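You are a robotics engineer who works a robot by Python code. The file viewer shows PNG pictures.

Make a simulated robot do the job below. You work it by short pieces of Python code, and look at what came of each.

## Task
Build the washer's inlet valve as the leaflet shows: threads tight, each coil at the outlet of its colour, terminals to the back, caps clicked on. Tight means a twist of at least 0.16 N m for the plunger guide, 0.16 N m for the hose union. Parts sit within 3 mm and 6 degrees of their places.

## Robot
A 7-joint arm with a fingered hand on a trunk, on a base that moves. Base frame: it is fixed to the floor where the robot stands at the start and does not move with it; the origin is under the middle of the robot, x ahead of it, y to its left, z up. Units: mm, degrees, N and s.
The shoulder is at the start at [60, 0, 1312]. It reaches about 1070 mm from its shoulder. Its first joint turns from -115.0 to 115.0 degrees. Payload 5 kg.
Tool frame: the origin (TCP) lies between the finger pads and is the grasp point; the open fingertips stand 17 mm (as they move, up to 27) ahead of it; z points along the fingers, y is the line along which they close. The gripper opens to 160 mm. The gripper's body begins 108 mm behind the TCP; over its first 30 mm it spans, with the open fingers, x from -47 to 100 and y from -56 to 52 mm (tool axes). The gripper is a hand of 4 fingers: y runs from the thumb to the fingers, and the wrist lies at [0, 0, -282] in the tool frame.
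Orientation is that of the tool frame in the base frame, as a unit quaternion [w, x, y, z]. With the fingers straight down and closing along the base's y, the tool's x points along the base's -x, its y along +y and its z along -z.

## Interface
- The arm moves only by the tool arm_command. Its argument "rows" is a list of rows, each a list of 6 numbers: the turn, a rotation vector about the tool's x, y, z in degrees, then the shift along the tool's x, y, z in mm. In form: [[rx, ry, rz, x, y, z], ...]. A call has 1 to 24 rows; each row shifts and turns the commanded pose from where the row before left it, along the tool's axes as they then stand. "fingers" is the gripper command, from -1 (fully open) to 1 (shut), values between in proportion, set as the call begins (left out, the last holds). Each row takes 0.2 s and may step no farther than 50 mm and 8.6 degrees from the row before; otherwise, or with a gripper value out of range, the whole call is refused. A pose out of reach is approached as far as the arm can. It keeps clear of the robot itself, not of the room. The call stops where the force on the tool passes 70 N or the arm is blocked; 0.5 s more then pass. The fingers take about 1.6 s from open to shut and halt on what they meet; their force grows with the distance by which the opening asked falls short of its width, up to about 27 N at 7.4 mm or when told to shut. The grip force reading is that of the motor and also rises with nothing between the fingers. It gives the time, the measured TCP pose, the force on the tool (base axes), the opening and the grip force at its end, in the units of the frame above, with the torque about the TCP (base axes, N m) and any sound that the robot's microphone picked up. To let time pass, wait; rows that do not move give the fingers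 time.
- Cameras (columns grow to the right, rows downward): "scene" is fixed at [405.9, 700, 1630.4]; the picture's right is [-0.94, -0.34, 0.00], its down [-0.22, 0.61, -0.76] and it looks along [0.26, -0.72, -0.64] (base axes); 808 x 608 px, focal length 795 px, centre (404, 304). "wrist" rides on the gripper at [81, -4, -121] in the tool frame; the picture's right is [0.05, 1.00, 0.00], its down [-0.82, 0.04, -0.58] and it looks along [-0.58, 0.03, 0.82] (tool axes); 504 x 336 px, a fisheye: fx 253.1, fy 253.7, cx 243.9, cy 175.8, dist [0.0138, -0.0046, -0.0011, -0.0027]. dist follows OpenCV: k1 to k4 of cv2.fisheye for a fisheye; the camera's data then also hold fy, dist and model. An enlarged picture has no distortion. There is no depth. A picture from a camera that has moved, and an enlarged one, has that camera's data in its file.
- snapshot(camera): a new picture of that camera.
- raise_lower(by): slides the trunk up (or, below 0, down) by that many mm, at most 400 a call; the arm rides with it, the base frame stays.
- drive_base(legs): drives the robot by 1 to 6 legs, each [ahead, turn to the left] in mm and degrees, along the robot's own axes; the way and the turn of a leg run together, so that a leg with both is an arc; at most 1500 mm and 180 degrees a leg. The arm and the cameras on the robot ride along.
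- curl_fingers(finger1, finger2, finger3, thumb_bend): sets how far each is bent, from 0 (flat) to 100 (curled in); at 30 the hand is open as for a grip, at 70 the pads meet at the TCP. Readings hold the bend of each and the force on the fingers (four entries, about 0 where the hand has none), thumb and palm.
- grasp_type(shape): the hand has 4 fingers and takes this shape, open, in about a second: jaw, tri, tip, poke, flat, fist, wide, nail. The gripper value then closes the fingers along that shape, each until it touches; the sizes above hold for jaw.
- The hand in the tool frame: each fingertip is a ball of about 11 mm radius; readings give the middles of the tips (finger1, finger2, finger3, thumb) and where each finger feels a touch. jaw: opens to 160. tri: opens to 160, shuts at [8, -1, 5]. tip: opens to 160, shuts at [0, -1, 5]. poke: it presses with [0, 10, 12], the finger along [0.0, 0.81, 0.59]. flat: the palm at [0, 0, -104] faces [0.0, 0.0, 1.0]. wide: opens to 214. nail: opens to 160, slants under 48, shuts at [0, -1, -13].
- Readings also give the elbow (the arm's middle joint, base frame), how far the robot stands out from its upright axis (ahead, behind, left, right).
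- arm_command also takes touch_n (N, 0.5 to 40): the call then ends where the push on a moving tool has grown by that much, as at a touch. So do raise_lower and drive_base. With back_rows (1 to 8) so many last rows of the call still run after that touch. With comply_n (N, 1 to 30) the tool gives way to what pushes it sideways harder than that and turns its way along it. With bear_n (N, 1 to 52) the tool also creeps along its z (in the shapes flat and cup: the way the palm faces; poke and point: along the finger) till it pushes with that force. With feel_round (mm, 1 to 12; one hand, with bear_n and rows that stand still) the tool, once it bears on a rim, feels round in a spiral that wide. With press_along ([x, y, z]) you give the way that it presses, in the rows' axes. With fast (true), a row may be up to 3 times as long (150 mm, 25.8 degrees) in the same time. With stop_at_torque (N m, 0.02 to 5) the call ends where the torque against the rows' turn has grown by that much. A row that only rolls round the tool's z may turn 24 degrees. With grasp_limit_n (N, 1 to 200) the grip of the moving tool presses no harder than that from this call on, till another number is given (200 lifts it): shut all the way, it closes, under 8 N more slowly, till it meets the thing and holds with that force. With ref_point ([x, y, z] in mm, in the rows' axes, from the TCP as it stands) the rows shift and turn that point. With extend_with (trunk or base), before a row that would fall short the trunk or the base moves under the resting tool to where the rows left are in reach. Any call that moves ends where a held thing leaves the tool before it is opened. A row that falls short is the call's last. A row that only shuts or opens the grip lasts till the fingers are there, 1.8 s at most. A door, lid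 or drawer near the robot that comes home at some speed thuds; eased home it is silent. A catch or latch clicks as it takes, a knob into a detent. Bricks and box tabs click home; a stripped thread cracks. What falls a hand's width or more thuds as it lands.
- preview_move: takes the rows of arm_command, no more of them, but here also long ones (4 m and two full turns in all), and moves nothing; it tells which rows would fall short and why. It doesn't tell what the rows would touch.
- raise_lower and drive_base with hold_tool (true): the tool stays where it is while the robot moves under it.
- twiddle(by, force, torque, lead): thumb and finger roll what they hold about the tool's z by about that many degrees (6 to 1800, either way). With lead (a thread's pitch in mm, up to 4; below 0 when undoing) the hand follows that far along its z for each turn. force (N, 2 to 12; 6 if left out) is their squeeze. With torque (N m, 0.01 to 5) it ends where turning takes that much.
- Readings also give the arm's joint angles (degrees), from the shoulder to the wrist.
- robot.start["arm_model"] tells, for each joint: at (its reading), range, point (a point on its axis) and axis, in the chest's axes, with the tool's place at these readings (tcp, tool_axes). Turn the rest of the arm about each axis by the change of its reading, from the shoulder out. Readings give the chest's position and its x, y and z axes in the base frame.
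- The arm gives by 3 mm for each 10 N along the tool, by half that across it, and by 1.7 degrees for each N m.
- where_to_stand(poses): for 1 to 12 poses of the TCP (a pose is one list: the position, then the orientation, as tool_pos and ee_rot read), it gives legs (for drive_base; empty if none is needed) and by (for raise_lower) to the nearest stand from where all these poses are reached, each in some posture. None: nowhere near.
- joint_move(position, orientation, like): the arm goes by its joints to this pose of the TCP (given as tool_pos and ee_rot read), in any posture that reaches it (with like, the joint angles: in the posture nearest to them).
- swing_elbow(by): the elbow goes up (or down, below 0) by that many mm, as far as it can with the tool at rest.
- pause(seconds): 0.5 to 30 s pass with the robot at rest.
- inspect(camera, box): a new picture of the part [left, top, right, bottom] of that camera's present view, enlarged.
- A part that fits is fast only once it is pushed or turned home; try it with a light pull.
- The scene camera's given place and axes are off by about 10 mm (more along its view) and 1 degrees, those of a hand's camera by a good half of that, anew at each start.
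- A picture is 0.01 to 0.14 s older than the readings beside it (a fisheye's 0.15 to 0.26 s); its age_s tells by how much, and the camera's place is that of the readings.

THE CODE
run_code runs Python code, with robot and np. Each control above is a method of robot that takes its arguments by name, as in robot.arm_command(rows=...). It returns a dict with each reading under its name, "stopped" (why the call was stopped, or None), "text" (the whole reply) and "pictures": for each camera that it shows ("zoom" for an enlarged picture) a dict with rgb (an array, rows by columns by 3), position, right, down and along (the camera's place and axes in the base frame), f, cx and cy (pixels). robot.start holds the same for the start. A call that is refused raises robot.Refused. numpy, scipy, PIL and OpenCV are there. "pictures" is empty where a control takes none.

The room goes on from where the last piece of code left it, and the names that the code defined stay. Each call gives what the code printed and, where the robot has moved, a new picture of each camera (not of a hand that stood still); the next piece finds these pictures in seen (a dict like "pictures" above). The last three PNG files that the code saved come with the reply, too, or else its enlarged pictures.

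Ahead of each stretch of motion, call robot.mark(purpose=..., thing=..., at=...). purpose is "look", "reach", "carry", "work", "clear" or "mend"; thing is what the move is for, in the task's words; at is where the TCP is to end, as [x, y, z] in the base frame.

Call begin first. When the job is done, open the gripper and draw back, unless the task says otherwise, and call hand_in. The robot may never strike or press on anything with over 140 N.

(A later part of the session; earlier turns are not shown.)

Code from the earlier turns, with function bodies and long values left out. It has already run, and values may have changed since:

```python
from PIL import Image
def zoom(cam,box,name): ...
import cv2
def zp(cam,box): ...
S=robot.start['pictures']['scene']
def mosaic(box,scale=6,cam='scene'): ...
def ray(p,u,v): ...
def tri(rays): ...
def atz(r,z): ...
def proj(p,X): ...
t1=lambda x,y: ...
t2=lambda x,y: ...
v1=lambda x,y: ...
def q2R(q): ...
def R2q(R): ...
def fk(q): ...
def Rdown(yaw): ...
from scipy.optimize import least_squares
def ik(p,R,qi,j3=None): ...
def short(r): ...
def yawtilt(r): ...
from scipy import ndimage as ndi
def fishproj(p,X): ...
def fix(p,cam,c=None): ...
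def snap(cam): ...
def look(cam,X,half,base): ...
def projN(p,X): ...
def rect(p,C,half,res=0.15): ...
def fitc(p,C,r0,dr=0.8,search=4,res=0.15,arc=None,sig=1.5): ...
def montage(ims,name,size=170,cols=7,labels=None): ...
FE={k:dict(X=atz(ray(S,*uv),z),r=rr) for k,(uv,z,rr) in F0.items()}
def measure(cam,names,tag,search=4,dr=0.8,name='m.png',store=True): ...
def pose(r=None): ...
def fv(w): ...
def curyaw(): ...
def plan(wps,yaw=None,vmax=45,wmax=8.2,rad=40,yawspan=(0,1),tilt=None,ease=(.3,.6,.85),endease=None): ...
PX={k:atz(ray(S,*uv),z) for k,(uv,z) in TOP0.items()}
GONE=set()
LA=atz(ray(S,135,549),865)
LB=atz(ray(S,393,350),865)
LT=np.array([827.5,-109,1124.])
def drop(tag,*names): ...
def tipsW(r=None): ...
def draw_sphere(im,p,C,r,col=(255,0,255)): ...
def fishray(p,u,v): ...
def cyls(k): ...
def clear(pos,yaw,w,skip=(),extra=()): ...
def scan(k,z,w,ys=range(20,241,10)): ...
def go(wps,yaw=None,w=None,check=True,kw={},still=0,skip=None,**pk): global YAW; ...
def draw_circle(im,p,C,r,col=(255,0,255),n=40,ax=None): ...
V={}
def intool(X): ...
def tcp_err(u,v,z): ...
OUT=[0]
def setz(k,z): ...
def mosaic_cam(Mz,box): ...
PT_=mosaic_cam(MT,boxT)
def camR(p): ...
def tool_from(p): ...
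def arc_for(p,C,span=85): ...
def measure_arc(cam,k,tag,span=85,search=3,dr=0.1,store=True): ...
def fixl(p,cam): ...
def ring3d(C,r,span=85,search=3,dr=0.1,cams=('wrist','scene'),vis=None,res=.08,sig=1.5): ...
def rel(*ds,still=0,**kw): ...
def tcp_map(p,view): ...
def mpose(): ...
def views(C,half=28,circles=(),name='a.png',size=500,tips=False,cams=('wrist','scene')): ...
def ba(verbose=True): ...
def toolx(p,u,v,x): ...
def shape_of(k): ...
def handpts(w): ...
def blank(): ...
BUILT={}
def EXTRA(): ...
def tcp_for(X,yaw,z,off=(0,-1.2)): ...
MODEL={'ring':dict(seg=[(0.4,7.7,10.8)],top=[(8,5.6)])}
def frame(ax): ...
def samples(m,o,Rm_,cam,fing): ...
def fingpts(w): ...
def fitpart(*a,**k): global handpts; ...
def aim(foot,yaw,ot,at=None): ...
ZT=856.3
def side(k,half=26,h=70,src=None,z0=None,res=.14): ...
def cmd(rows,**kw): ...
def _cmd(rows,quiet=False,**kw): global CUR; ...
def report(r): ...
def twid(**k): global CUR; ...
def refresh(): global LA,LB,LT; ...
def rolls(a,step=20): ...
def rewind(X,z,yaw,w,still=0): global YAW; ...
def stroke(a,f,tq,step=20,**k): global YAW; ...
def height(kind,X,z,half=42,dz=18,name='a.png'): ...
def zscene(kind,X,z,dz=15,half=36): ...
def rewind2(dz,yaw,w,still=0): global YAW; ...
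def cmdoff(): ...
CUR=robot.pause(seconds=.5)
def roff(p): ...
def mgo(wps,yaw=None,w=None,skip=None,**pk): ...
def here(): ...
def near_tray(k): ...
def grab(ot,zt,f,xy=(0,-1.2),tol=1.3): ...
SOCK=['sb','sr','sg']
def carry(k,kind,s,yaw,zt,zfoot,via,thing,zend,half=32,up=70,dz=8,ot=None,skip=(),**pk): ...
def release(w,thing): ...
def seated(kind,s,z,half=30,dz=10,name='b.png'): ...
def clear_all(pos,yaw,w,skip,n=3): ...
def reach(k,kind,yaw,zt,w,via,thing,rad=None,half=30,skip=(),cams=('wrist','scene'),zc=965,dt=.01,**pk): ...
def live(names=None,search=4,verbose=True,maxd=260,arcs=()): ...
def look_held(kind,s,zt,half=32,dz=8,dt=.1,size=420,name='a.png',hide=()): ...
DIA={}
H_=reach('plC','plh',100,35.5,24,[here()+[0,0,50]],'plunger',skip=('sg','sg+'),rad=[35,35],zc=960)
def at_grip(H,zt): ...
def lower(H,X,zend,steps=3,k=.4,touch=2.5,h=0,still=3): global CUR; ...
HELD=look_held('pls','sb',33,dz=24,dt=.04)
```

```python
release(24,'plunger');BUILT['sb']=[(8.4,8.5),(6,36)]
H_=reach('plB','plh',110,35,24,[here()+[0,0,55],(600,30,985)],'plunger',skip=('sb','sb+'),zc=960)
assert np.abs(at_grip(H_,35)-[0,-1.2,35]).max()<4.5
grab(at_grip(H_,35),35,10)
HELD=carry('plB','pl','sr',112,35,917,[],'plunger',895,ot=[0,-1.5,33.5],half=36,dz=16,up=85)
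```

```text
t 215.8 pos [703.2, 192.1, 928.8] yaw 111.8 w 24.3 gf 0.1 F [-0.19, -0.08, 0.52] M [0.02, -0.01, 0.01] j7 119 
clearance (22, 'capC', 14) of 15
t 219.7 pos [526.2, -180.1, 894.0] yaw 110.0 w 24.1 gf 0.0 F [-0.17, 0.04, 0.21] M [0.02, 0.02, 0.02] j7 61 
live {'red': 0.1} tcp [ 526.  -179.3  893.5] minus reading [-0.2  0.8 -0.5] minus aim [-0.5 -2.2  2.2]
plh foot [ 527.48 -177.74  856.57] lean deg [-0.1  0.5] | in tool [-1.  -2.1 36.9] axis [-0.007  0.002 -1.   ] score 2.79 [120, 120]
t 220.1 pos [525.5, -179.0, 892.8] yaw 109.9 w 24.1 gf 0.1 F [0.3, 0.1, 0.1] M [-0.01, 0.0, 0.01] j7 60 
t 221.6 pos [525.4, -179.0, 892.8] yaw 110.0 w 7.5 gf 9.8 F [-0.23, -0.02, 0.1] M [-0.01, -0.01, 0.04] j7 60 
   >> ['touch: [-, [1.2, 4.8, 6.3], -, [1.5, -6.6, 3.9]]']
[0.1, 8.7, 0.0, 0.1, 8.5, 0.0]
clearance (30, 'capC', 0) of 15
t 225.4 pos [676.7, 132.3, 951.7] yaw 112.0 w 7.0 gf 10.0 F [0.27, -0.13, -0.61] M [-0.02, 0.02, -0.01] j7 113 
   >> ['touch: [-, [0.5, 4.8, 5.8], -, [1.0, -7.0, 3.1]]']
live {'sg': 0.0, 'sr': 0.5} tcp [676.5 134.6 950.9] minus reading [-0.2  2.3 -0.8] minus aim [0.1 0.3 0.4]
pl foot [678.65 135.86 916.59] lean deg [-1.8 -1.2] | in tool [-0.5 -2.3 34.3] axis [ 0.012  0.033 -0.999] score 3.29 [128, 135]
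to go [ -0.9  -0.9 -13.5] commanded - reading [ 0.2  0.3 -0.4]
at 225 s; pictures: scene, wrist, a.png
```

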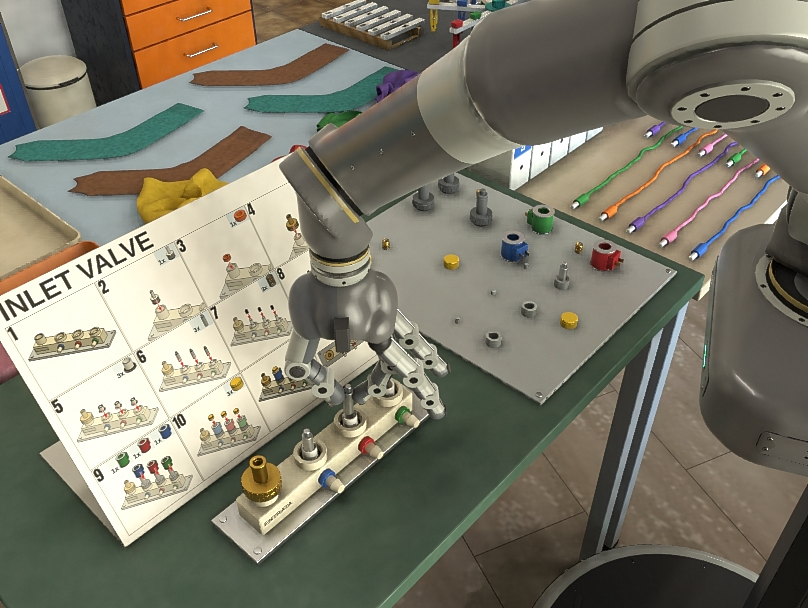

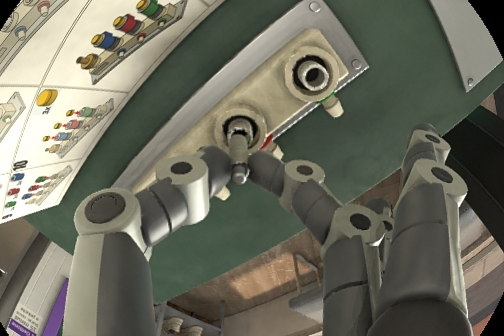

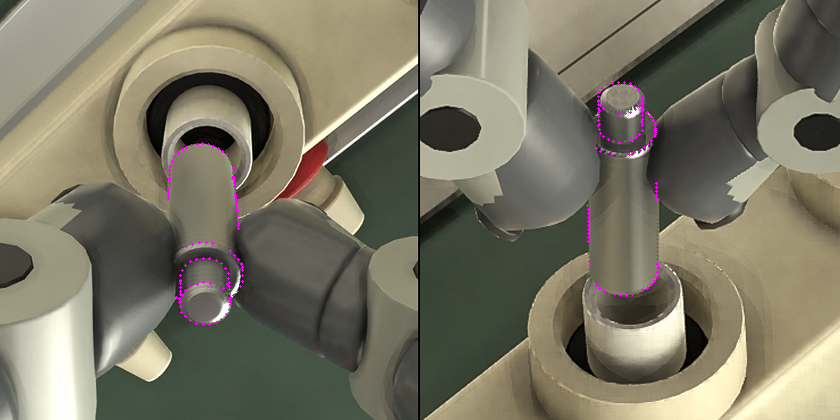

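```python
z0=HELD[0][2];p0=CUR['tool_pos'][2]
lower(HELD,DIA['sr'],893.8,h=5)
zf=z0+CUR['tool_pos'][2]-p0;print('foot z',round(zf,1));assert zf<897
release(24,'plunger');BUILT['sr']=[(8.4,8.5),(6,36)]
H_=reach('plA','plh',92,35,24,[here()+[0,0,55]],'plunger',skip=('sr','sr+'),zc=965,rad=[35,45])
assert np.abs(at_grip(H_,35)-[0,-1.2,35]).max()<4.5
grab(at_grip(H_,35),35,10)
HELD=carry('plA','pl','sg',112,35,917,[],'plunger',895,ot=[0,-2,34],half=36,dz=16,up=85)
```

```text
move [ -0.9  -0.7 -22.6]
t 228.1 pos [675.5, 132.3, 930.1] yaw 112.0 w 7.0 gf 10.7 F [-0.12, 0.12, 2.48] M [0.01, -0.01, 0.0] j7 112 STOP stopped in row 11: the force on the tool changed by as much as was asked; the commanded pose now lies on the row's line, as far along as the tool got
   >> ['touch: [-, [0.9, 4.9, 6.0], -, [0.3, -7.3, 3.2]]']
   at rest F [-0.49, -0.01, 1.06] [675.5, 132.3, 930.1]
foot z 895.0
t 230.2 pos [675.6, 132.4, 929.8] yaw 112.0 w 23.4 gf 0.1 F [-0.01, 0.15, 0.34] M [0.05, 0.02, -0.05] j7 112 
clearance (32, 'sb+', 0) of 16
t 234.0 pos [494.4, -256.6, 892.5] yaw 92.1 w 23.8 gf 0.2 F [0.13, 0.13, 0.02] M [0.02, -0.01, 0.0] j7 64 
live {'red': 0.1, 'blue': 0.1, 'capA': 0.0, 'capC': 0.1} tcp [ 493.7 -255.6  890.8] minus reading [-0.7  1.  -1.7] minus aim [-0.4 -1.  -0.5]
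plh foot [ 495.08 -256.91  856.19] lean deg [-0.1  2.2] | in tool [ 1.3 -1.3 34.7] axis [-0.037 -0.001 -0.999] score 2.81 [120, 120]
t 235.5 pos [494.6, -256.4, 892.1] yaw 92.1 w 7.7 gf 9.9 F [0.06, 0.21, 0.19] M [0.0, 0.01, 0.0] j7 64 
   >> ['touch: [-, [1.1, 5.2, 6.0], -, [1.2, -7.8, 4.3]]']
[0.0, 8.6, 0.0, 0.0, 8.6, 0.0]
clearance (25, 'red', 0) of 15
t 239.3 pos [651.6, 72.5, 952.8] yaw 111.9 w 7.6 gf 10.3 F [0.02, -0.47, -0.4] M [0.0, 0.0, -0.01] j7 106 
   >> ['touch: [-, [2.4, 4.1, 6.0], -, [1.6, -7.2, 3.8]]']
live {'sg': 0.2} tcp [651.5  74.9 951.9] minus reading [-0.1  2.4 -0.9] minus aim [0.5 0.7 0.9]
pl foot [655.18  70.5  918.2 ] lean deg [-4.3  6.3] | in tool [ 5.5 -1.7 33.8] axis [-0.13   0.025 -0.991] score 2.96 [139, 132]
to go [ -2.4   4.5 -15.1] commanded - reading [-0.2 -1.   0.5]
at 239 s; pictures: scene, wrist, a.png
```

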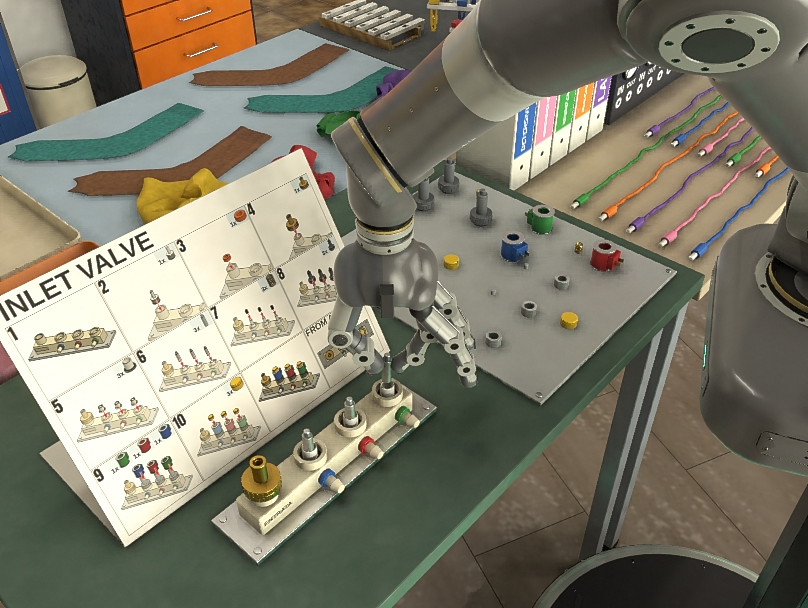

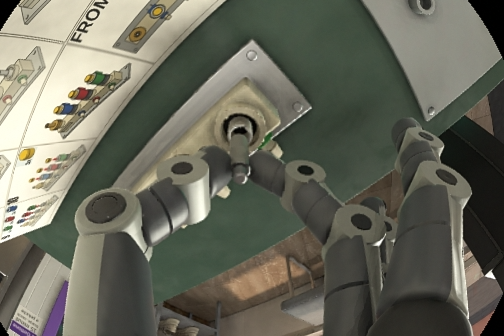

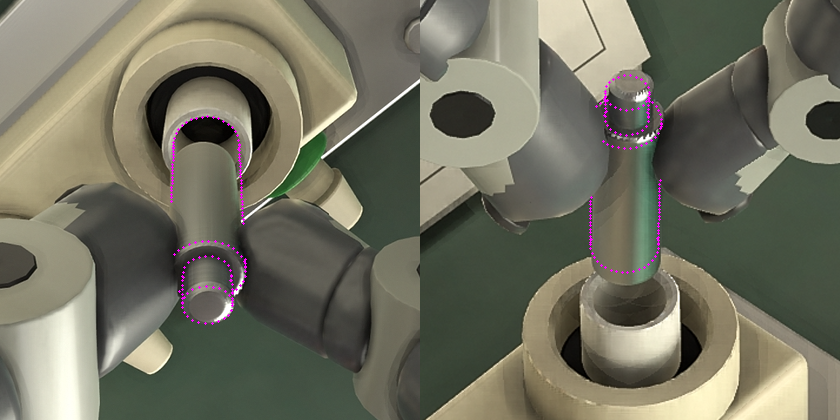

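```python
Pm,Rm=mpose()
HELD=fitpart('pl',Pm+Rm@[1,-2,34],ax0=Rm@[0,.03,-1],dt=.03,dp=1,tries=1500);print((DIA['sg']-HELD[0]).round(1))
```

```text
pl foot [653.59  75.17 918.97] lean deg [-1.7 -1.4] | in tool [ 0.6 -1.9 33. ] axis [ 0.011  0.033 -0.999] score 3.05 [134, 137]
[-0.8 -0.5 -9. ]
at 239 s; pictures: a.png
```

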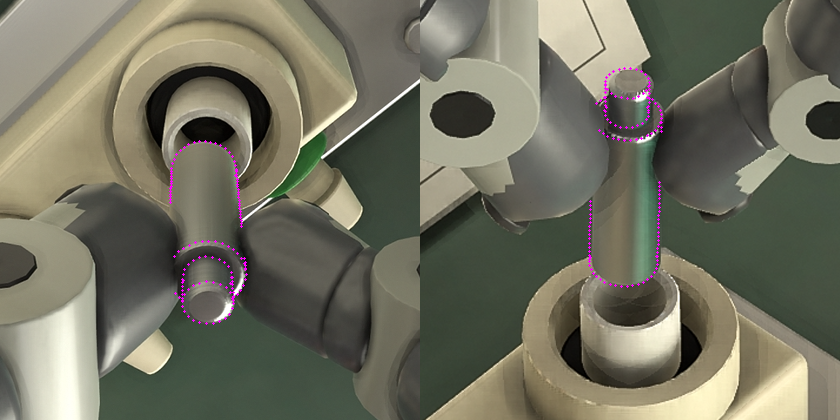

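```python
z0=HELD[0][2];p0=CUR['tool_pos'][2]
lower(HELD,DIA['sg'],893.8,h=5)
zf=z0+CUR['tool_pos'][2]-p0;print('foot z',round(zf,1));assert zf<897
release(24,'plunger');BUILT['sg']=[(8.4,8.5),(6,36)]
for k in('plA','plB','plC'): PX['h'+k]=PX[k].copy()
_shape1=shape_of
def shape_of(k): return [(11,14)] if k.startswith('hpl') else _shape1(k)
# the springs' places from the first scene pictures
pc=fix(PT_,'scene');vv=[]
for k in('spA','spB','spC'):
    c,rr,sc,vis=fitc(pc,np.r_[PX[k][:2],ZT+14.8],5.2,.3,3,res=.1);vv.append(vis);print(k,c.round(1),round(rr,1))
    if k!='spC': PX[k]=c
montage(vv,'m.png',size=200)
OUT[0]=2
for k in('spA','spB','spC'): scan(k,ZT+18,22,range(30,250,10))
```

```text
move [ -0.6   0.  -25.4]
t 242.1 pos [651.4, 72.2, 928.5] yaw 111.9 w 7.9 gf 9.7 F [0.3, 0.5, 2.3] M [0.02, -0.03, -0.01] j7 104 STOP stopped in row 11: the force on the tool changed by as much as was asked; the commanded pose now lies on the row's line, as far along as the tool got
   >> ['touch: [-, [1.6, 5.4, 6.4], -, [2.5, -7.1, 4.4]]']
   at rest F [0.32, 0.12, 1.56] [651.4, 72.2, 928.6]
foot z 894.8
t 244.3 pos [651.5, 72.2, 928.2] yaw 111.9 w 23.9 gf 0.1 F [0.06, 0.11, 0.48] M [0.0, 0.05, 0.01] j7 104 
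spA [ 780.2 -256.   871.1] 5.2
spB [ 486.1 -347.6  871.1] 5.3
spC [ 677.6 -446.4  871.1] 4.8
spA 30:18capB 40:23capB 50:15capA 60:-2capA 70:-10capA 80:0capA 90:3capA 100:-10capA 110:-6capA 120:10capB 130:7capB 140:4capB 150:-8g2 160:-11g2 170:2capB 180:-8g2 190:-10g2 200:5g2 210:16capB 220:21capB 230:25capB 240:29capB
spB 30:-6red 40:-12red 50:-12red 60:-12red 70:-12red 80:-12red 90:-10red 100:-3red 110:3red 120:9red 130:14red 140:17red 150:21red 160:18red 170:14red 180:10red 190:5red 200:-1red 210:-10green 220:-13red 230:-14red 240:-14red
spC 30:-7g3 40:-18binder 50:-22binder 60:-22binder 70:-22binder 80:-22binder 90:-20binder 100:-16binder 110:-8binder 120:-10binder 130:-14binder 140:-14binder 150:-14binder 160:-14binder 170:-14binder 180:-14binder 190:-14binder 200:-14binder 210:-13binder 220:-7binder 230:5g1 240:0g1
at 244 s; pictures: scene, wrist, m.png
```

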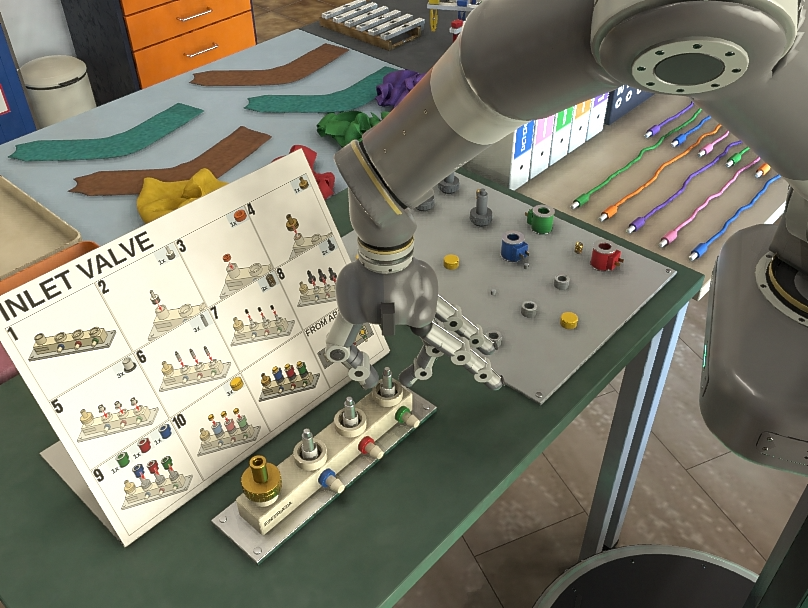

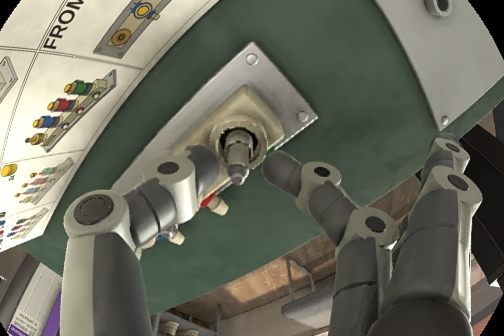

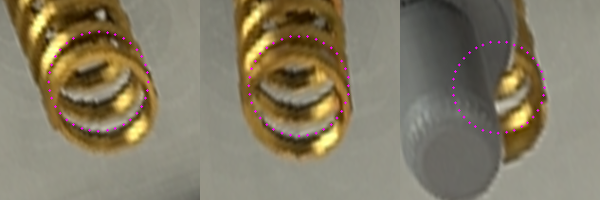

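```python
PX['spA']=np.array([780.4,-257.2,871.1]);PX['spB']=np.array([486.1,-348.9,871.1]);PX['spC']=np.array([677.7,-447.8,871.1])
Sn=snap('scene');B=zp('scene',[440,20,640,200]);Image.fromarray(B['rgb']).save('a.png');print(B['f'],B['cx'],B['cy'])
w0=robot.start['pictures']['wrist']
Image.fromarray(w0['rgb'][236:336,110:260]).resize((750,500),Image.BICUBIC).save('b.png')
```

```text
2685.8 -55.4 959.3
at 244 s; pictures: a.png, b.png
```

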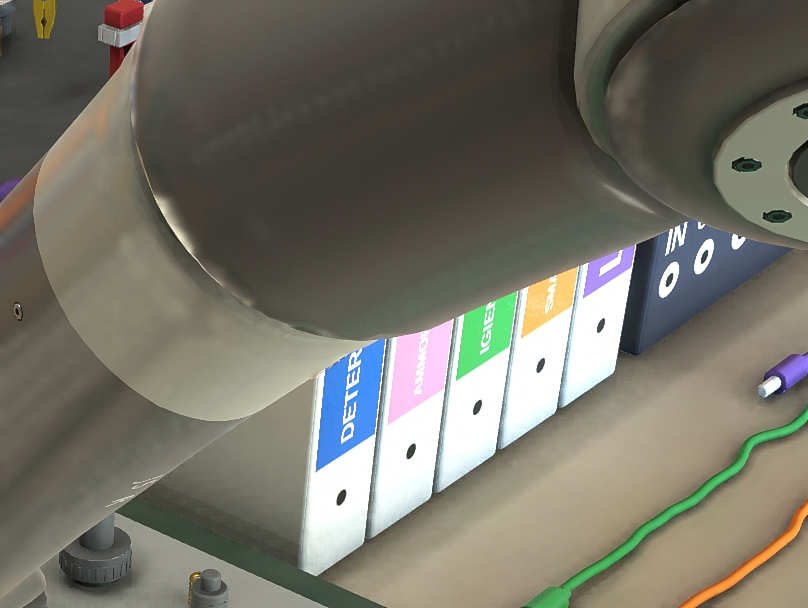

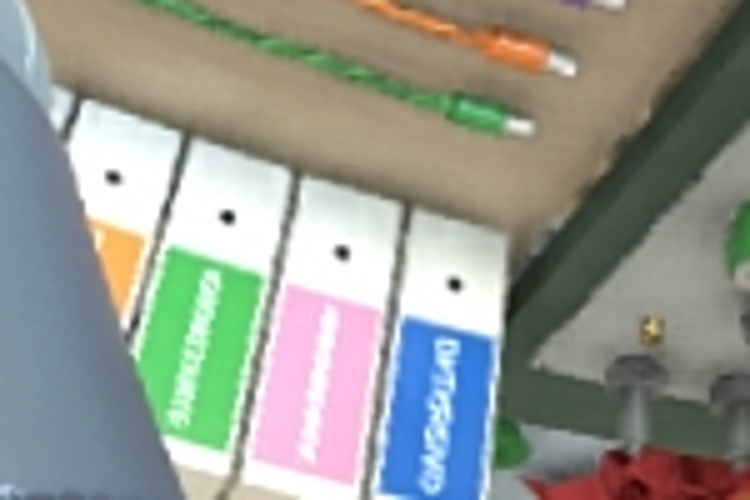

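```python
Bc=fix(B,'scene');w0c=fix(w0,'wrist');HP=[]
for a,b in(((341,497),(455,285)),((411,451),(342,253)),((477,407),(227,217)),((540,365),(113,177)),((317,471),(495,335))):
    x,e=tri([ray(Bc,*a),fishray(w0c,110+b[0]/5,236+b[1]/5)]);print(x.round(0),np.round(e,1));HP.append(x)
fdir=HP[3]-HP[0];fdir[2]=0;fdir/=np.linalg.norm(fdir);BN=-fdir;BD=np.array([BN[1],-BN[0],0]);print(BN,BD)
Sc=fix(S,'scene')
def onplane(r,P,n): o,d=r;return o+d*((P-o)@n)/(d@n)
C0=onplane(ray(Bc,303,560),HP[0],BD);C1=onplane(ray(Sc,517,101),HP[0],BD);C2=onplane(ray(Sc,459,78),C0,BN);print(C0,C1,C2,(C2-C0)@BD)
def clear(pos,yaw,w,skip=(),extra=(),R=None):
    H=handpts(w);W=H[:,:3]@(Rdown(yaw) if R is None else R).T+pos;best=(1e9,'')
    L=[(k,X,rr,ZT+h) for k in PX if k not in skip and k not in GONE for X,rr,h in cyls(k)]+list(extra)
    for k,X,rr,zt in L:
        d=np.hypot(np.maximum(np.hypot(*(W[:,:2]-X[:2]).T)-rr,0),np.maximum(W[:,2]-zt,0))-H[:,3]
        best=min(best,(round(d.min()),k))
    e1=LA-LB;e2=LT-LB;D=W-LB;a=np.clip(D@e1/(e1@e1),0,1);b=np.clip(D@e2/(e2@e2),0,1)
    d=np.linalg.norm(D-a[:,None]*e1-b[:,None]*e2,axis=1)-H[:,3];best=min(best,(round(d.min()),'leaflet'))
    D=W-C0;al=D@BD
    d=np.sqrt(np.maximum(D@BN,0)**2+np.maximum(np.maximum(-al,al-(C2-C0)@BD),0)**2+np.maximum(W[:,2]-C1[2]-20,0)**2)-H[:,3];best=min(best,(round(d.min()),'box'))
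    return best
scan('spC',ZT+18,20,range(10,330,10));scan('g1',ZT+55,28,range(10,330,10));blank()
```

```text
[ 629. -561.  865.] [0.1 0.1]
[ 604. -623.  865.] [0.1 0.1]
[ 579. -684.  864.] [0. 0.]
[ 553. -745.  864.] [0.2 0.2]
[ 639. -537.  891.] [0.9 0.9]
[ 0.38106671  0.92454754 -0.        ] [ 0.92454754 -0.38106671  0.        ]
[ 640.98555218 -532.38369335  839.45638341] [ 642.16130467 -529.53107191 1008.32838575] [ 759.84394172 -581.37303558 1009.60782129] 128.55843969271285
spC 10:-2g3 20:1g3 30:-7g3 40:-11g3 50:-11green 60:-16box 70:-15box 80:-16box 90:-15g1 100:-10box 110:-3box 120:6box 130:-3box 140:-14box 150:-14box 160:-14box 170:-13box 180:-14box 190:-14box 200:-13box 210:-12box 220:-3box 230:5g1 240:0g1 250:-7g1 260:-14g1 270:-13g1 280:-11g2 290:-13g2 300:-11g2 310:-6g2 320:-13g2
g1 10:13g2 20:-1g3 30:-11g3 40:-2g3 50:2g3 60:-11g3 70:-4g3 80:2box 90:4box 100:9box 110:0box 120:-12box 130:-13box 140:-13box 150:-13box 160:-13box 170:-13box 180:-13box 190:-13box 200:-11box 210:2box 220:21box 230:35spC 240:33spC 250:31spC 260:30spC 270:30spC 280:31spC 290:32g2 300:21g2 310:12g2 320:8g2
at 244 s; pictures: n.png
```

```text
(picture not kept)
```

```python
for y in(112,115,118,121,124):
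    out=[]
    for O in(0,2):
        OUT[0]=O;T=tcp_for(PX['spC'],y,ZT+18);H=handpts(20);W_=H[:,:3]@Rdown(y).T+T;D=W_-C0;al=D@BD
        d=np.sqrt(np.maximum(D@BN,0)**2+np.maximum(np.maximum(-al,al-128),0)**2+np.maximum(W_[:,2]-1010,0)**2)-H[:,3];i=d.argmin()
        near=sorted((round(float((np.hypot(np.maximum(np.hypot(*(W_[:,:2]-X[:2]).T)-rr,0),np.maximum(W_[:,2]-ZT-h,0))-H[:,3]).min())),k) for k in('g1','g2','g3','green') for X,rr,h in cyls(k))[:2]
        out.append((round(d[i]),H[i,:3].round(0).tolist(),near))
    print(y,out)
MODEL['sp']=dict(seg=[(0.5,15,5.75,'bts')],top=[(15,4.5)])
H_=reach('spA','sp',122,18.6,22,[here()+[0,0,55],(620,-90,985)],'spring',skip=('sg','sg+'),zc=960,half=22)
```

```text
112 [(-2, [85.0, 15.0, -125.0], [(2, 'g1'), (3, 'g1')]), (-2, [85.0, 15.0, -125.0], [(2, 'g1'), (3, 'g1')])]
115 [(1, [85.0, 15.0, -125.0], [(4, 'g1'), (5, 'g1')]), (1, [85.0, 15.0, -125.0], [(4, 'g1'), (5, 'g1')])]
118 [(4, [85.0, 15.0, -125.0], [(5, 'g1'), (8, 'g1')]), (4, [85.0, 15.0, -125.0], [(5, 'g1'), (8, 'g1')])]
121 [(7, [85.0, 15.0, -125.0], [(7, 'g1'), (10, 'g1')]), (7, [85.0, 15.0, -125.0], [(7, 'g1'), (10, 'g1')])]
124 [(5, [30.0, 78.0, -77.0], [(8, 'g1'), (13, 'g1')]), (5, [30.0, 78.0, -77.0], [(8, 'g1'), (13, 'g1')])]
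clearance (11, 'capB', 14) of 15
t 248.1 pos [779.3, -259.0, 875.7] yaw 121.8 w 22.5 gf 0.0 F [0.18, -0.02, -0.42] M [-0.02, 0.01, 0.02] j7 74 
live nothing seen tcp [ 778.6 -257.4  875. ] minus reading [-0.7  1.6 -0.7] minus aim [-0.7  0.5  0.1]
sp foot [ 780.61 -258.53  856.52] lean deg [-3.9  3.2] | in tool [ 2.  -1.  18.5] axis [-0.082  0.025 -0.996] score 2.89 [112, 113]
at 248 s; pictures: scene, wrist, a.png
```

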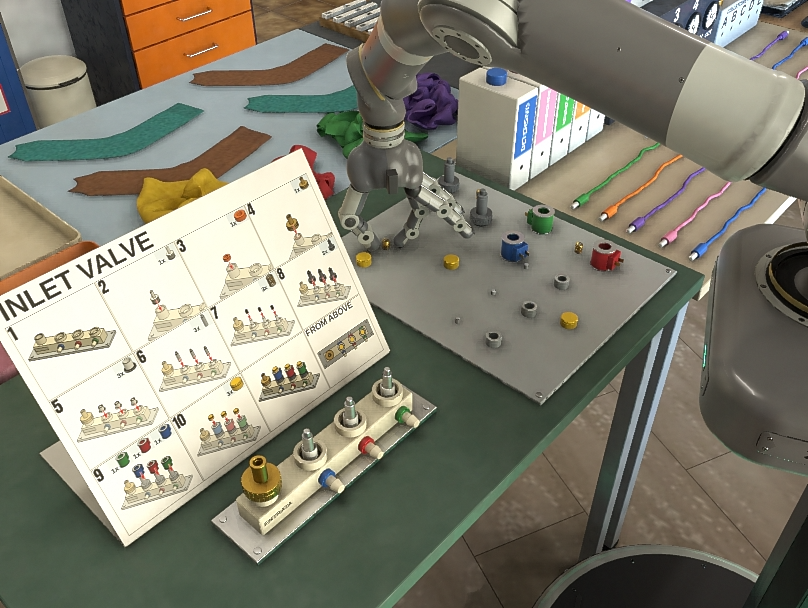

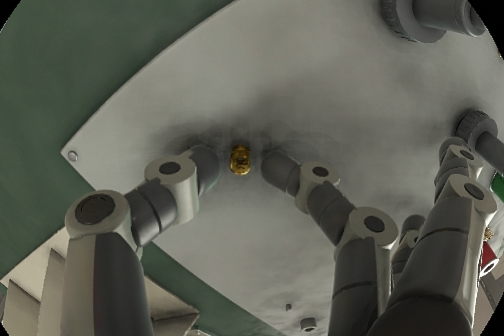

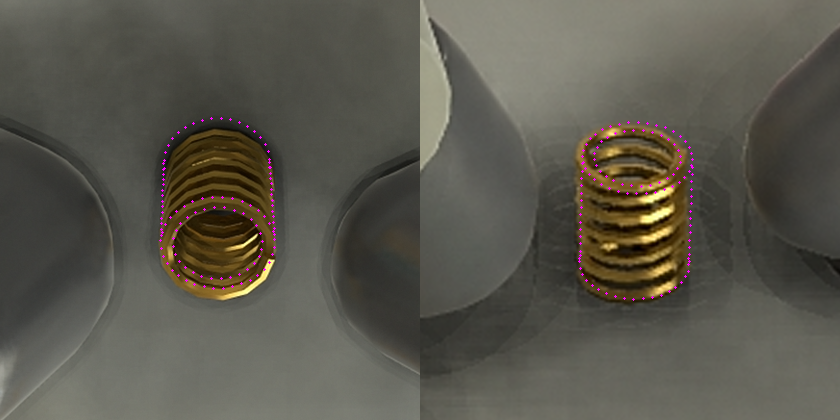

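```python
def goldmask(im):
    h=cv2.cvtColor(cv2.GaussianBlur(im,(0,0),.8),cv2.COLOR_RGB2HSV)
    return (h[...,0]>=12)&(h[...,0]<=30)&(h[...,1]>135)&(h[...,2]>28)
def fitspring(o0,name='a.png',cams=('wrist','scene'),L=15.6,r=5.8,tsd=.08,zsd=2,show=True):
    th=np.radians(np.arange(0,360,10));U=np.c_[np.cos(th),np.sin(th)];Hm={};a=np.linspace(0,2*np.pi,48,endpoint=False);sc={}
    ring=np.c_[r*np.cos(a),r*np.sin(a),0*a];Q=np.vstack([ring+[0,0,.4],ring+[0,0,L-.4]]);MS={}
    for cam in cams:
        p=V[cam];m=goldmask(p['rgb']);u,v=projN(p,Q*[1.6,1.6,1.45]-[0,0,3.5]+o0);roi=np.zeros(m.shape,np.uint8);cv2.fillConvexPoly(roi,cv2.convexHull(np.c_[u,v].astype(np.int32)),1)
        m=ndi.binary_opening(m&(roi>0),iterations=1);lab,n=ndi.label(ndi.binary_dilation(m,iterations=4));m&=lab==np.argmax(np.bincount(lab[m]))
        y,x=np.nonzero(m);Hm[cam]=(np.c_[x+.5,y+.5]@U.T).max(0)+.5;sc[cam]=np.linalg.norm(o0-p['position'])/p['f'];MS[cam]=m
    def un(x): R=frame(np.array([x[3],x[4],1.]));return x[:3]-R[:,2]*L/2,R
    def f(x):
        o,R=un(x);res=[]
        for cam in cams:
            u,v=projN(V[cam],Q@R.T+o);e=((np.c_[u,v]@U.T).max(0)-Hm[cam])*sc[cam];res.append(np.where(e>0,e*.7,e)/.3)
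        return np.r_[np.concatenate(res)*.5,x[3:]/tsd,(o[2]-o0[2])/zsd]
    x=least_squares(f,np.r_[np.array(o0)+[0,0,L/2],0,0],loss='soft_l1',f_scale=.6,x_scale=[1,1,1,.1,.1]).x;o,R=un(x);Pm,Rm=mpose();ims=[]
    for cam in cams:
        im=V[cam]['rgb'].copy()
        for q in Q@R.T+o: cv2.circle(im,tuple(int(t) for t in proj(V[cam],q)),1,(255,0,255),-1)
        ims.append(im)
    if show: Image.fromarray(np.hstack(ims)).save(name)
    print('spring foot',o.round(2),'lean',np.degrees(R[:2,2]).round(1),'in tool',(Rm.T@(o-Pm)).round(1))
    return o,R[:,2],Rm.T@(o-Pm),Rm.T@R[:,2]
_fitpart=fitpart
def fitpart(kind,o0,**k):
    if kind=='sp': return fitspring(np.array(o0,float),name=k.get('name','a.png'),cams=k.get('cams',('wrist','scene')),tsd=.01 if k.get('dt',.1)<.02 else .1,zsd=k.get('zsd') or 2)
    return _fitpart(kind,o0,**k)
H_=fitpart('sp',np.r_[PX['spA'][:2],ZT],dt=.01,zsd=.4,name='b.png')
assert np.abs(H_[2]-[0,-1.2,18]).max()<3
grab(H_[2],17.9,6,tol=.9)
HELD=carry('spA','sp','sb',112,18,944,[(615,-80)],'spring',932,ot=[0,-1.2,18],half=24,dz=2,up=85)
```

```text
spring foot [ 779.82 -257.22  856.62] lean [-0.1  0.1] in tool [ 0.5 -1.  18.4]
t 249.2 pos [779.3, -259.0, 875.6] yaw 121.8 w 9.1 gf 5.7 F [0.07, 0.17, 0.05] M [-0.04, 0.01, 0.0] j7 74 
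   >> ['touch: [-, [1.7, 4.7, 5.9], -, [3.3, -6.6, 3.4]]']
[0.0, 3.7, 0.0, 0.0, 3.7, 0.1]
clearance (15, 'capA', 0) of 19
t 253.8 pos [702.6, 190.6, 964.5] yaw 112.3 w 9.1 gf 6.0 F [0.19, -0.01, -0.06] M [0.02, 0.04, -0.01] j7 120 
   >> ['touch: [-, [1.9, 4.6, 5.5], -, [2.2, -6.8, 3.7]]']
live {'sr': 0.1, 'sg': 0.2, 'sb': 0.2} tcp [701.7 193.7 964.2] minus reading [-0.9  3.1 -0.3] minus aim [ 0.1 -0.6  2.2]
spring foot [704.1  192.9  947.67] lean [-4.5 -0.7] in tool [ 1.6 -1.9 16.6]
to go [ -1.4   1.8 -44.6] commanded - reading [-1.8  0.2 -0.6]
at 254 s; pictures: scene, wrist, b.png, a.png
```

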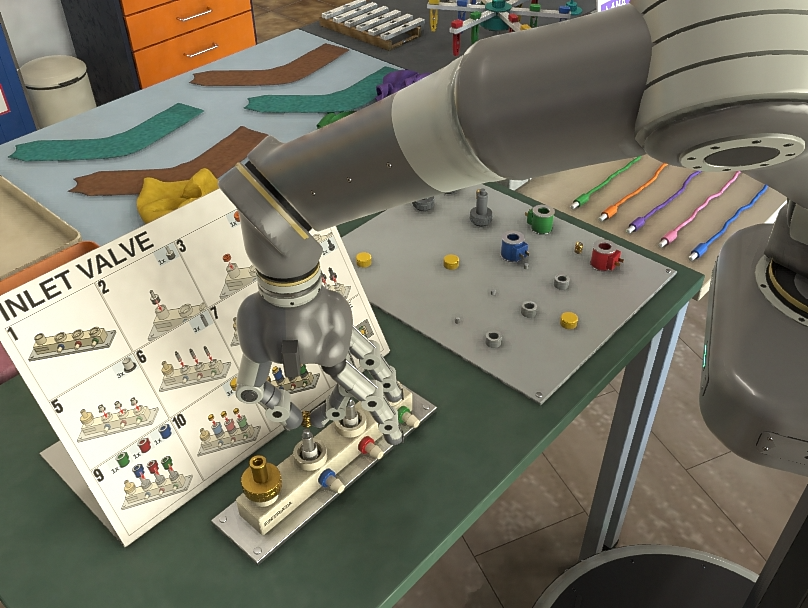

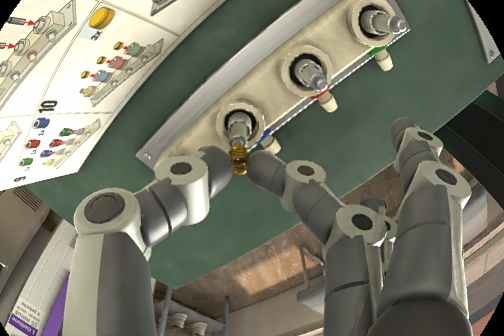

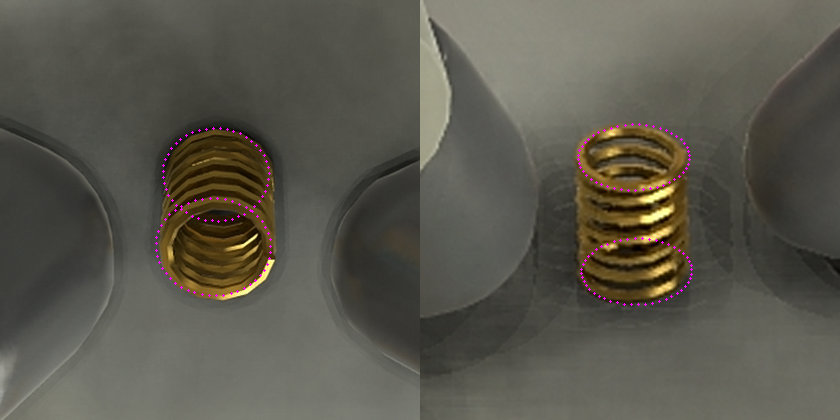

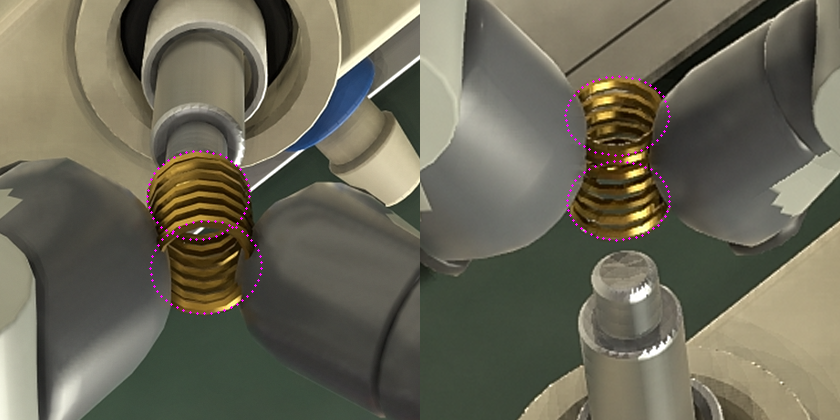

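```python
def stub(s,name='a.png',hide=()):
    X=FE[s]['X'];views([X[0],X[1],931],half=20,size=400,name=name)
    MODEL['plt']=dict(seg=[(17.5,35.6,5.9,'ts'),(36.4,43.2,3.7)],top=[(43.8,2.8)])
    H=_fitpart('plt',[X[0],X[1],895],dt=.02,dp=.8,zsd=.25,name=name,hide=hide,tries=800);t=H[0]+H[1]*42;print('stub',t.round(2),(t-X).round(1));return t
def hide_part(H,L,r): return [np.r_[H[0]+H[1]*h,r] for h in np.arange(2,L,3.)]
ST=stub('sb',hide=hide_part(HELD,15,6.6))
```

```text
plt foot [704.14 194.05 895.04] lean deg [-1.3  2. ] | in tool [ 0.5 -2.2 69.2] axis [-0.04   0.004 -0.999] score 3.12 [76, 134]
stub [703.17 195.5  937.01] [ 0.5  0.8 33.9]
at 254 s; pictures: a.png
```

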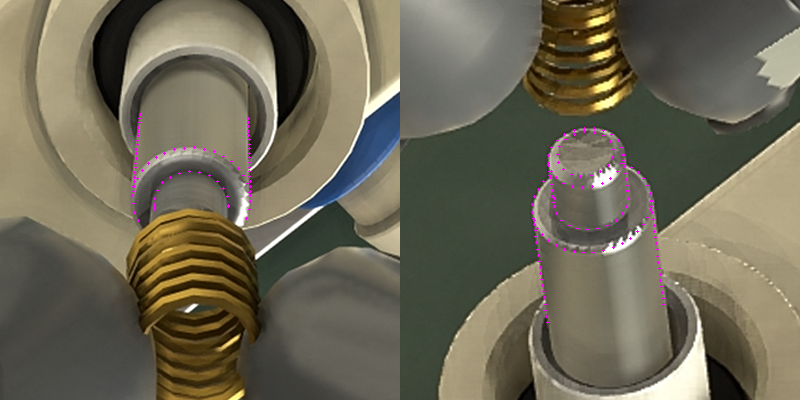

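```python
lower(HELD,ST,941,h=3,steps=3)
HELD=look_held('sp','sb',16.6,half=22,dz=2);print('to stub',(ST-HELD[0]-HELD[1]*3).round(1))
```

```text
move [ 0.   2.5 -6.4]
t 255.3 pos [703.0, 192.5, 956.7] yaw 112.3 w 9.1 gf 5.8 F [-0.36, -0.27, -0.03] M [-0.01, -0.01, 0.01] j7 120 
   >> ['touch: [-, [0.9, 5.4, 5.1], -, [3.0, -6.8, 4.0]]']
live {'sr': 0.2, 'sg': 0.2, 'sb': 4.2} tcp [701.9 195.7 957. ] minus reading [-1.1  3.2  0.3] minus aim [ 0.2 -0.5 -0.8]
spring foot [704.3  194.77 940.68] lean [-3.6 -0.8] in tool [ 1.8 -1.8 16.4]
to go [ -1.6  -0.1 -37.6] commanded - reading [-2.2  1.1  1.2]
to stub [-0.9  0.8 -6.7]
at 255 s; pictures: scene, wrist, a.png
```

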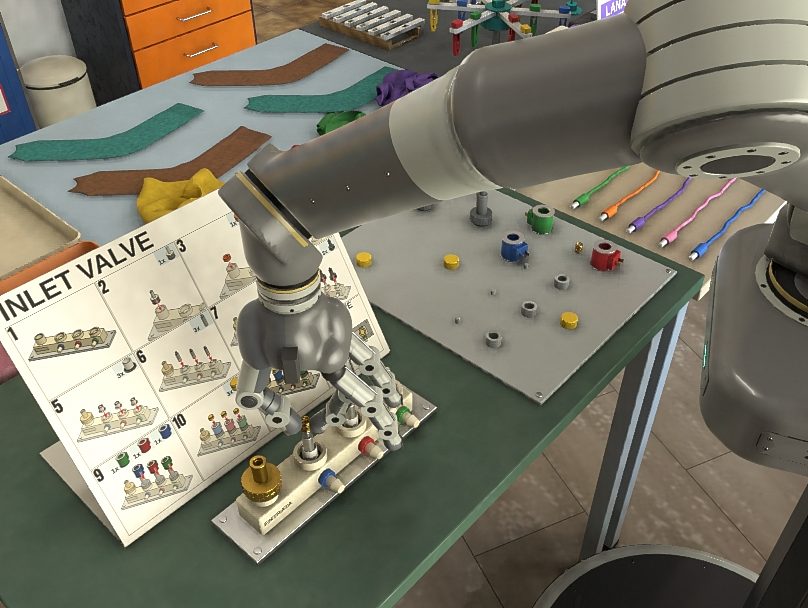

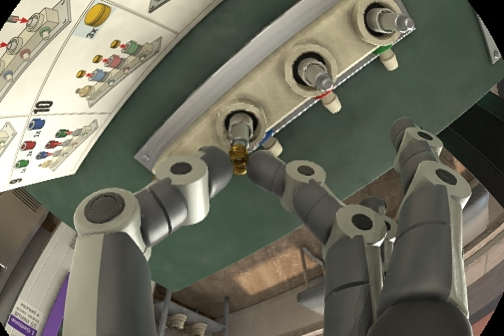

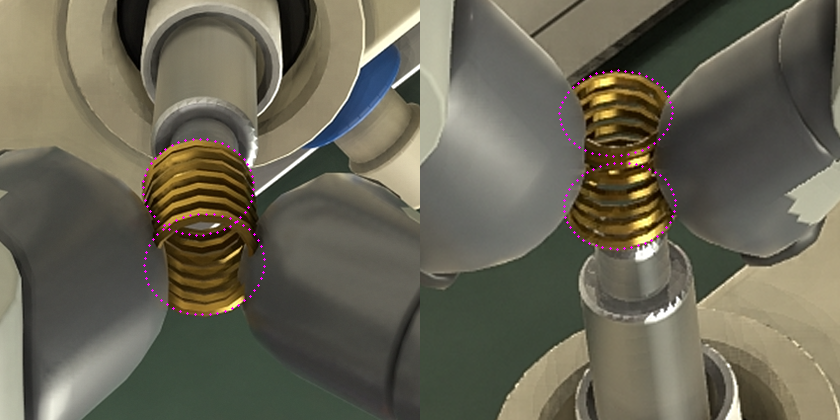

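```python
lower(HELD,ST,931.6,h=3,steps=1.5,k=.2,touch=2)
HELD=look_held('sp','sb',16.4,half=22,dz=2);print('to stub',(ST-HELD[0]-HELD[1]*3).round(1))
```

```text
move [-0.5  0.6 -9.3]
t 257.8 pos [700.6, 194.7, 948.5] yaw 112.3 w 9.1 gf 6.1 F [0.02, 0.09, -0.15] M [0.0, 0.03, 0.01] j7 120 
   >> ['touch: [-, [2.3, 4.4, 5.0], -, [3.0, -6.7, 3.9]]']
live {'sr': 0.1, 'sg': 0.2, 'sb': 0.4} tcp [700.1 197.1 948.5] minus reading [-0.5  2.4 -0. ] minus aim [-1.3  0.8  0.8]
spring foot [702.73 196.   932.33] lean [-4.1 -0.6] in tool [ 2.  -1.9 16.2]
to go [ -0.1  -1.3 -29.2] commanded - reading [-0.1 -0.4  0.4]
to stub [ 0.7 -0.5  1.7]
at 258 s; pictures: scene, wrist, a.png
```

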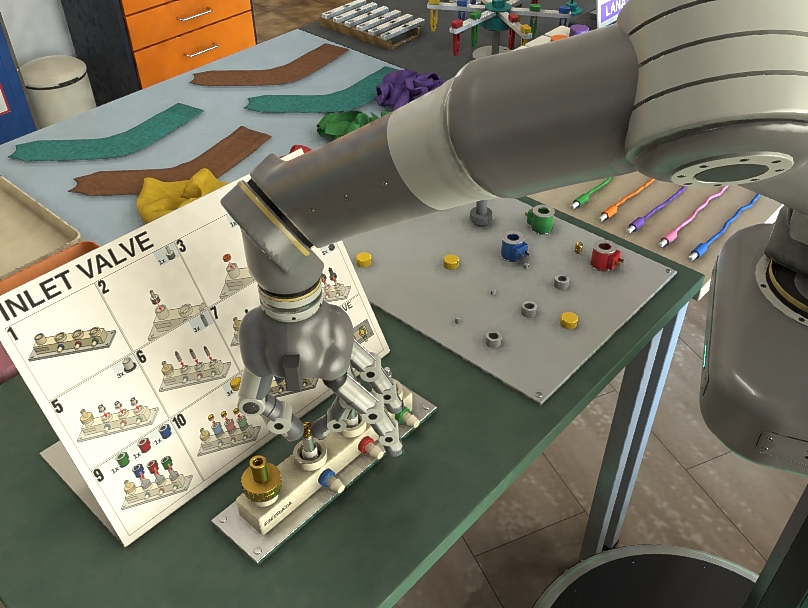

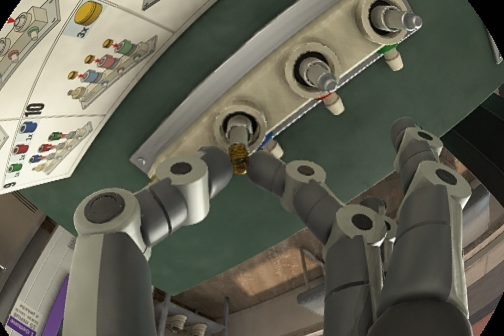

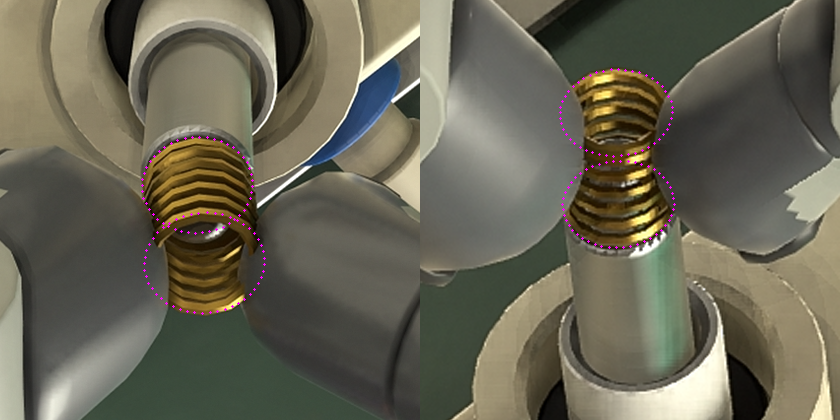

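```python
release(22,'spring');BUILT['sb']=[(8.4,8.5),(6,44)]
X=FE['sb']['X'];views([X[0],X[1],938],half=20,size=300,name='b.png');fitspring(np.r_[X[:2],931.3],name='b.png')
H_=reach('spB','sp',135,18.3,22,[here()+[0,0,42],(590,20,990)],'spring',skip=('sb','sb+'),zc=960,half=22)
assert np.abs(H_[2]-[0,-1.2,18]).max()<4
grab(H_[2],17.9,6,xy=(-.7,-1.2),tol=.9)
HELD=carry('spB','sp','sr',112,16.6,942.5,[(575,-60)],'spring',932,ot=[1,-1.9,16.6],half=24,dz=2,up=85)
ST=stub('sr',name='c.png',hide=hide_part(HELD,15,6.6));print('to stub',(ST-HELD[0]-HELD[1]*3).round(1))
```

```text
t 259.4 pos [700.6, 194.8, 948.5] yaw 112.4 w 21.2 gf 0.1 F [0.06, -0.01, 0.04] M [-0.02, -0.01, -0.03] j7 120 
spring foot [702.63 195.75 931.77] lean [-0.3  0.7] in tool [ 2.3 -1.7 16.7]
clearance (17, 'red', 16) of 19
t 263.8 pos [481.7, -350.7, 874.4] yaw 134.6 w 22.3 gf 0.0 F [-0.15, -0.6, 2.5] M [0.06, 0.0, 0.01] j7 24 
   >> ['touch: [-, [-0.6, 18.9, 18.5], -, [-0.7, -26.4, 19.5]]']
live {'red': 0.0, 'blue': 0.1} tcp [ 483.8 -350.   873.4] minus reading [ 2.1  0.7 -1. ] minus aim [-1.4 -0.2 -1.2]
spring foot [ 485.74 -348.53  856.73] lean [0.  0.2] in tool [ 0.3 -2.3 16.7]
t 264.5 pos [484.3, -349.6, 875.2] yaw 134.7 w 22.4 gf 0.1 F [-0.2, 0.2, 0.1] M [0.02, -0.04, 0.01] j7 24 
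t 265.8 pos [484.2, -349.6, 875.2] yaw 134.7 w 8.2 gf 6.1 F [-0.04, 0.0, 0.12] M [-0.01, 0.03, 0.02] j7 24 
   >> ['touch: [-, [0.9, 6.1, 6.6], -, [2.3, -4.6, 3.8]]']
[0.1, 5.6, 0.0, 0.0, 5.4, 0.0]
clearance (12, 'red', 0) of 19
t 270.3 pos [676.4, 131.8, 959.0] yaw 112.0 w 7.8 gf 5.9 F [0.57, 0.32, -0.06] M [0.0, 0.03, 0.0] j7 112 
   >> ['touch: [-, [0.6, 6.4, 5.6], -, [2.0, -5.1, 3.7]]']
live {'sg': 0.1, 'sr': 0.4} tcp [675.6 134.  958.6] minus reading [-0.8  2.2 -0.4] minus aim [-0.  -1.1 -0.5]
spring foot [676.44 132.98 941.73] lean [-2.9 -1.3] in tool [ 1.3 -0.4 16.8]
to go [  1.3   1.9 -38.6] commanded - reading [-0.2  1.  -0. ]
plt foot [678.19 133.38 895.02] lean deg [-2.1  2.4] | in tool [ 1.5 -2.3 63.6] axis [-0.05   0.019 -0.999] score 2.96 [66, 101]
stub [676.66 135.14 936.96] [-1.1  0.2 33.9]
to stub [ 0.4  2.2 -7.8]
at 270 s; pictures: scene, wrist, b.png, a.png, c.png
```

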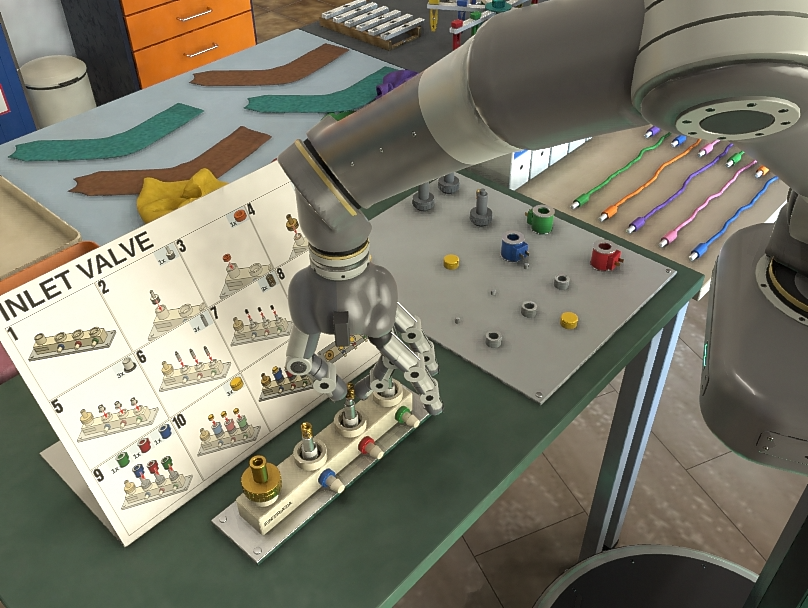

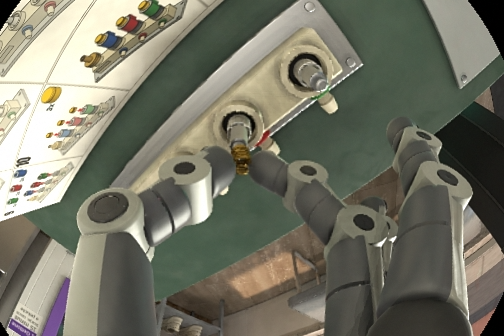

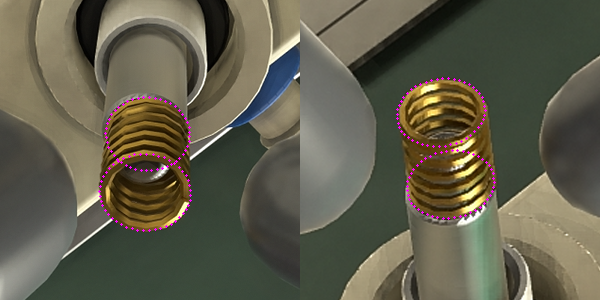

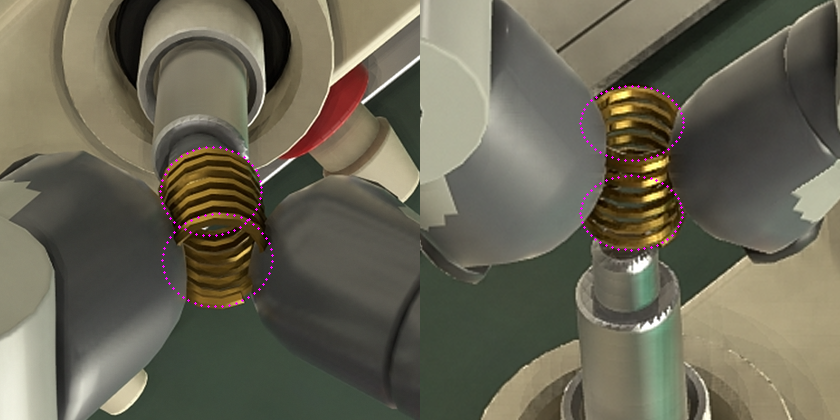

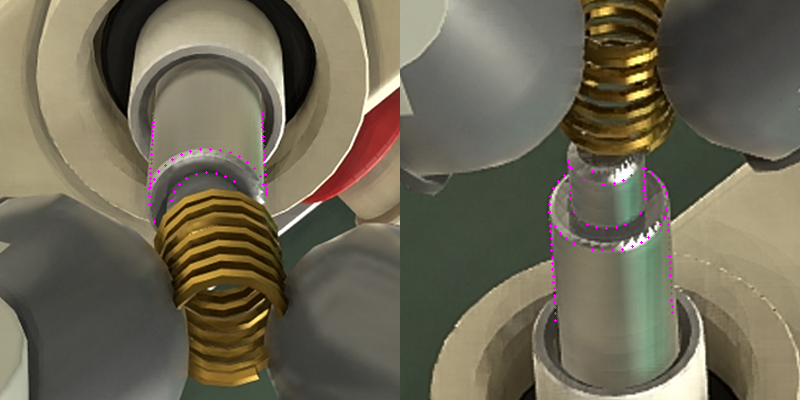

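```python
lower(HELD,ST,931.6,h=3,steps=1.3,k=.6,touch=2)
HELD=look_held('sp','sr',16.6,half=22,dz=2,size=360);print('to stub',(ST-HELD[0]-HELD[1]*3).round(1))
```

```text
move [  0.5   1.6 -10.1]
t 272.9 pos [676.6, 133.5, 947.7] yaw 112.0 w 7.8 gf 5.8 F [-0.04, -0.34, 1.19] M [-0.01, 0.0, 0.03] j7 112 
   >> ['touch: [-, [2.5, 5.4, 5.9], -, [2.9, -5.4, 3.6]]']
live {'sg': 0.1, 'sr': 0.5} tcp [676.4 135.8 947.5] minus reading [-0.2  2.3 -0.2] minus aim [ 0.4  0.1 -0.9]
spring foot [677.27 134.6  931.32] lean [-2.6 -1.6] in tool [ 1.4 -0.4 16.2]
to go [  0.5   0.3 -28.2] commanded - reading [0.1 0.6 1.3]
to stub [-0.5  0.6  2.6]
at 273 s; pictures: scene, wrist, a.png
```

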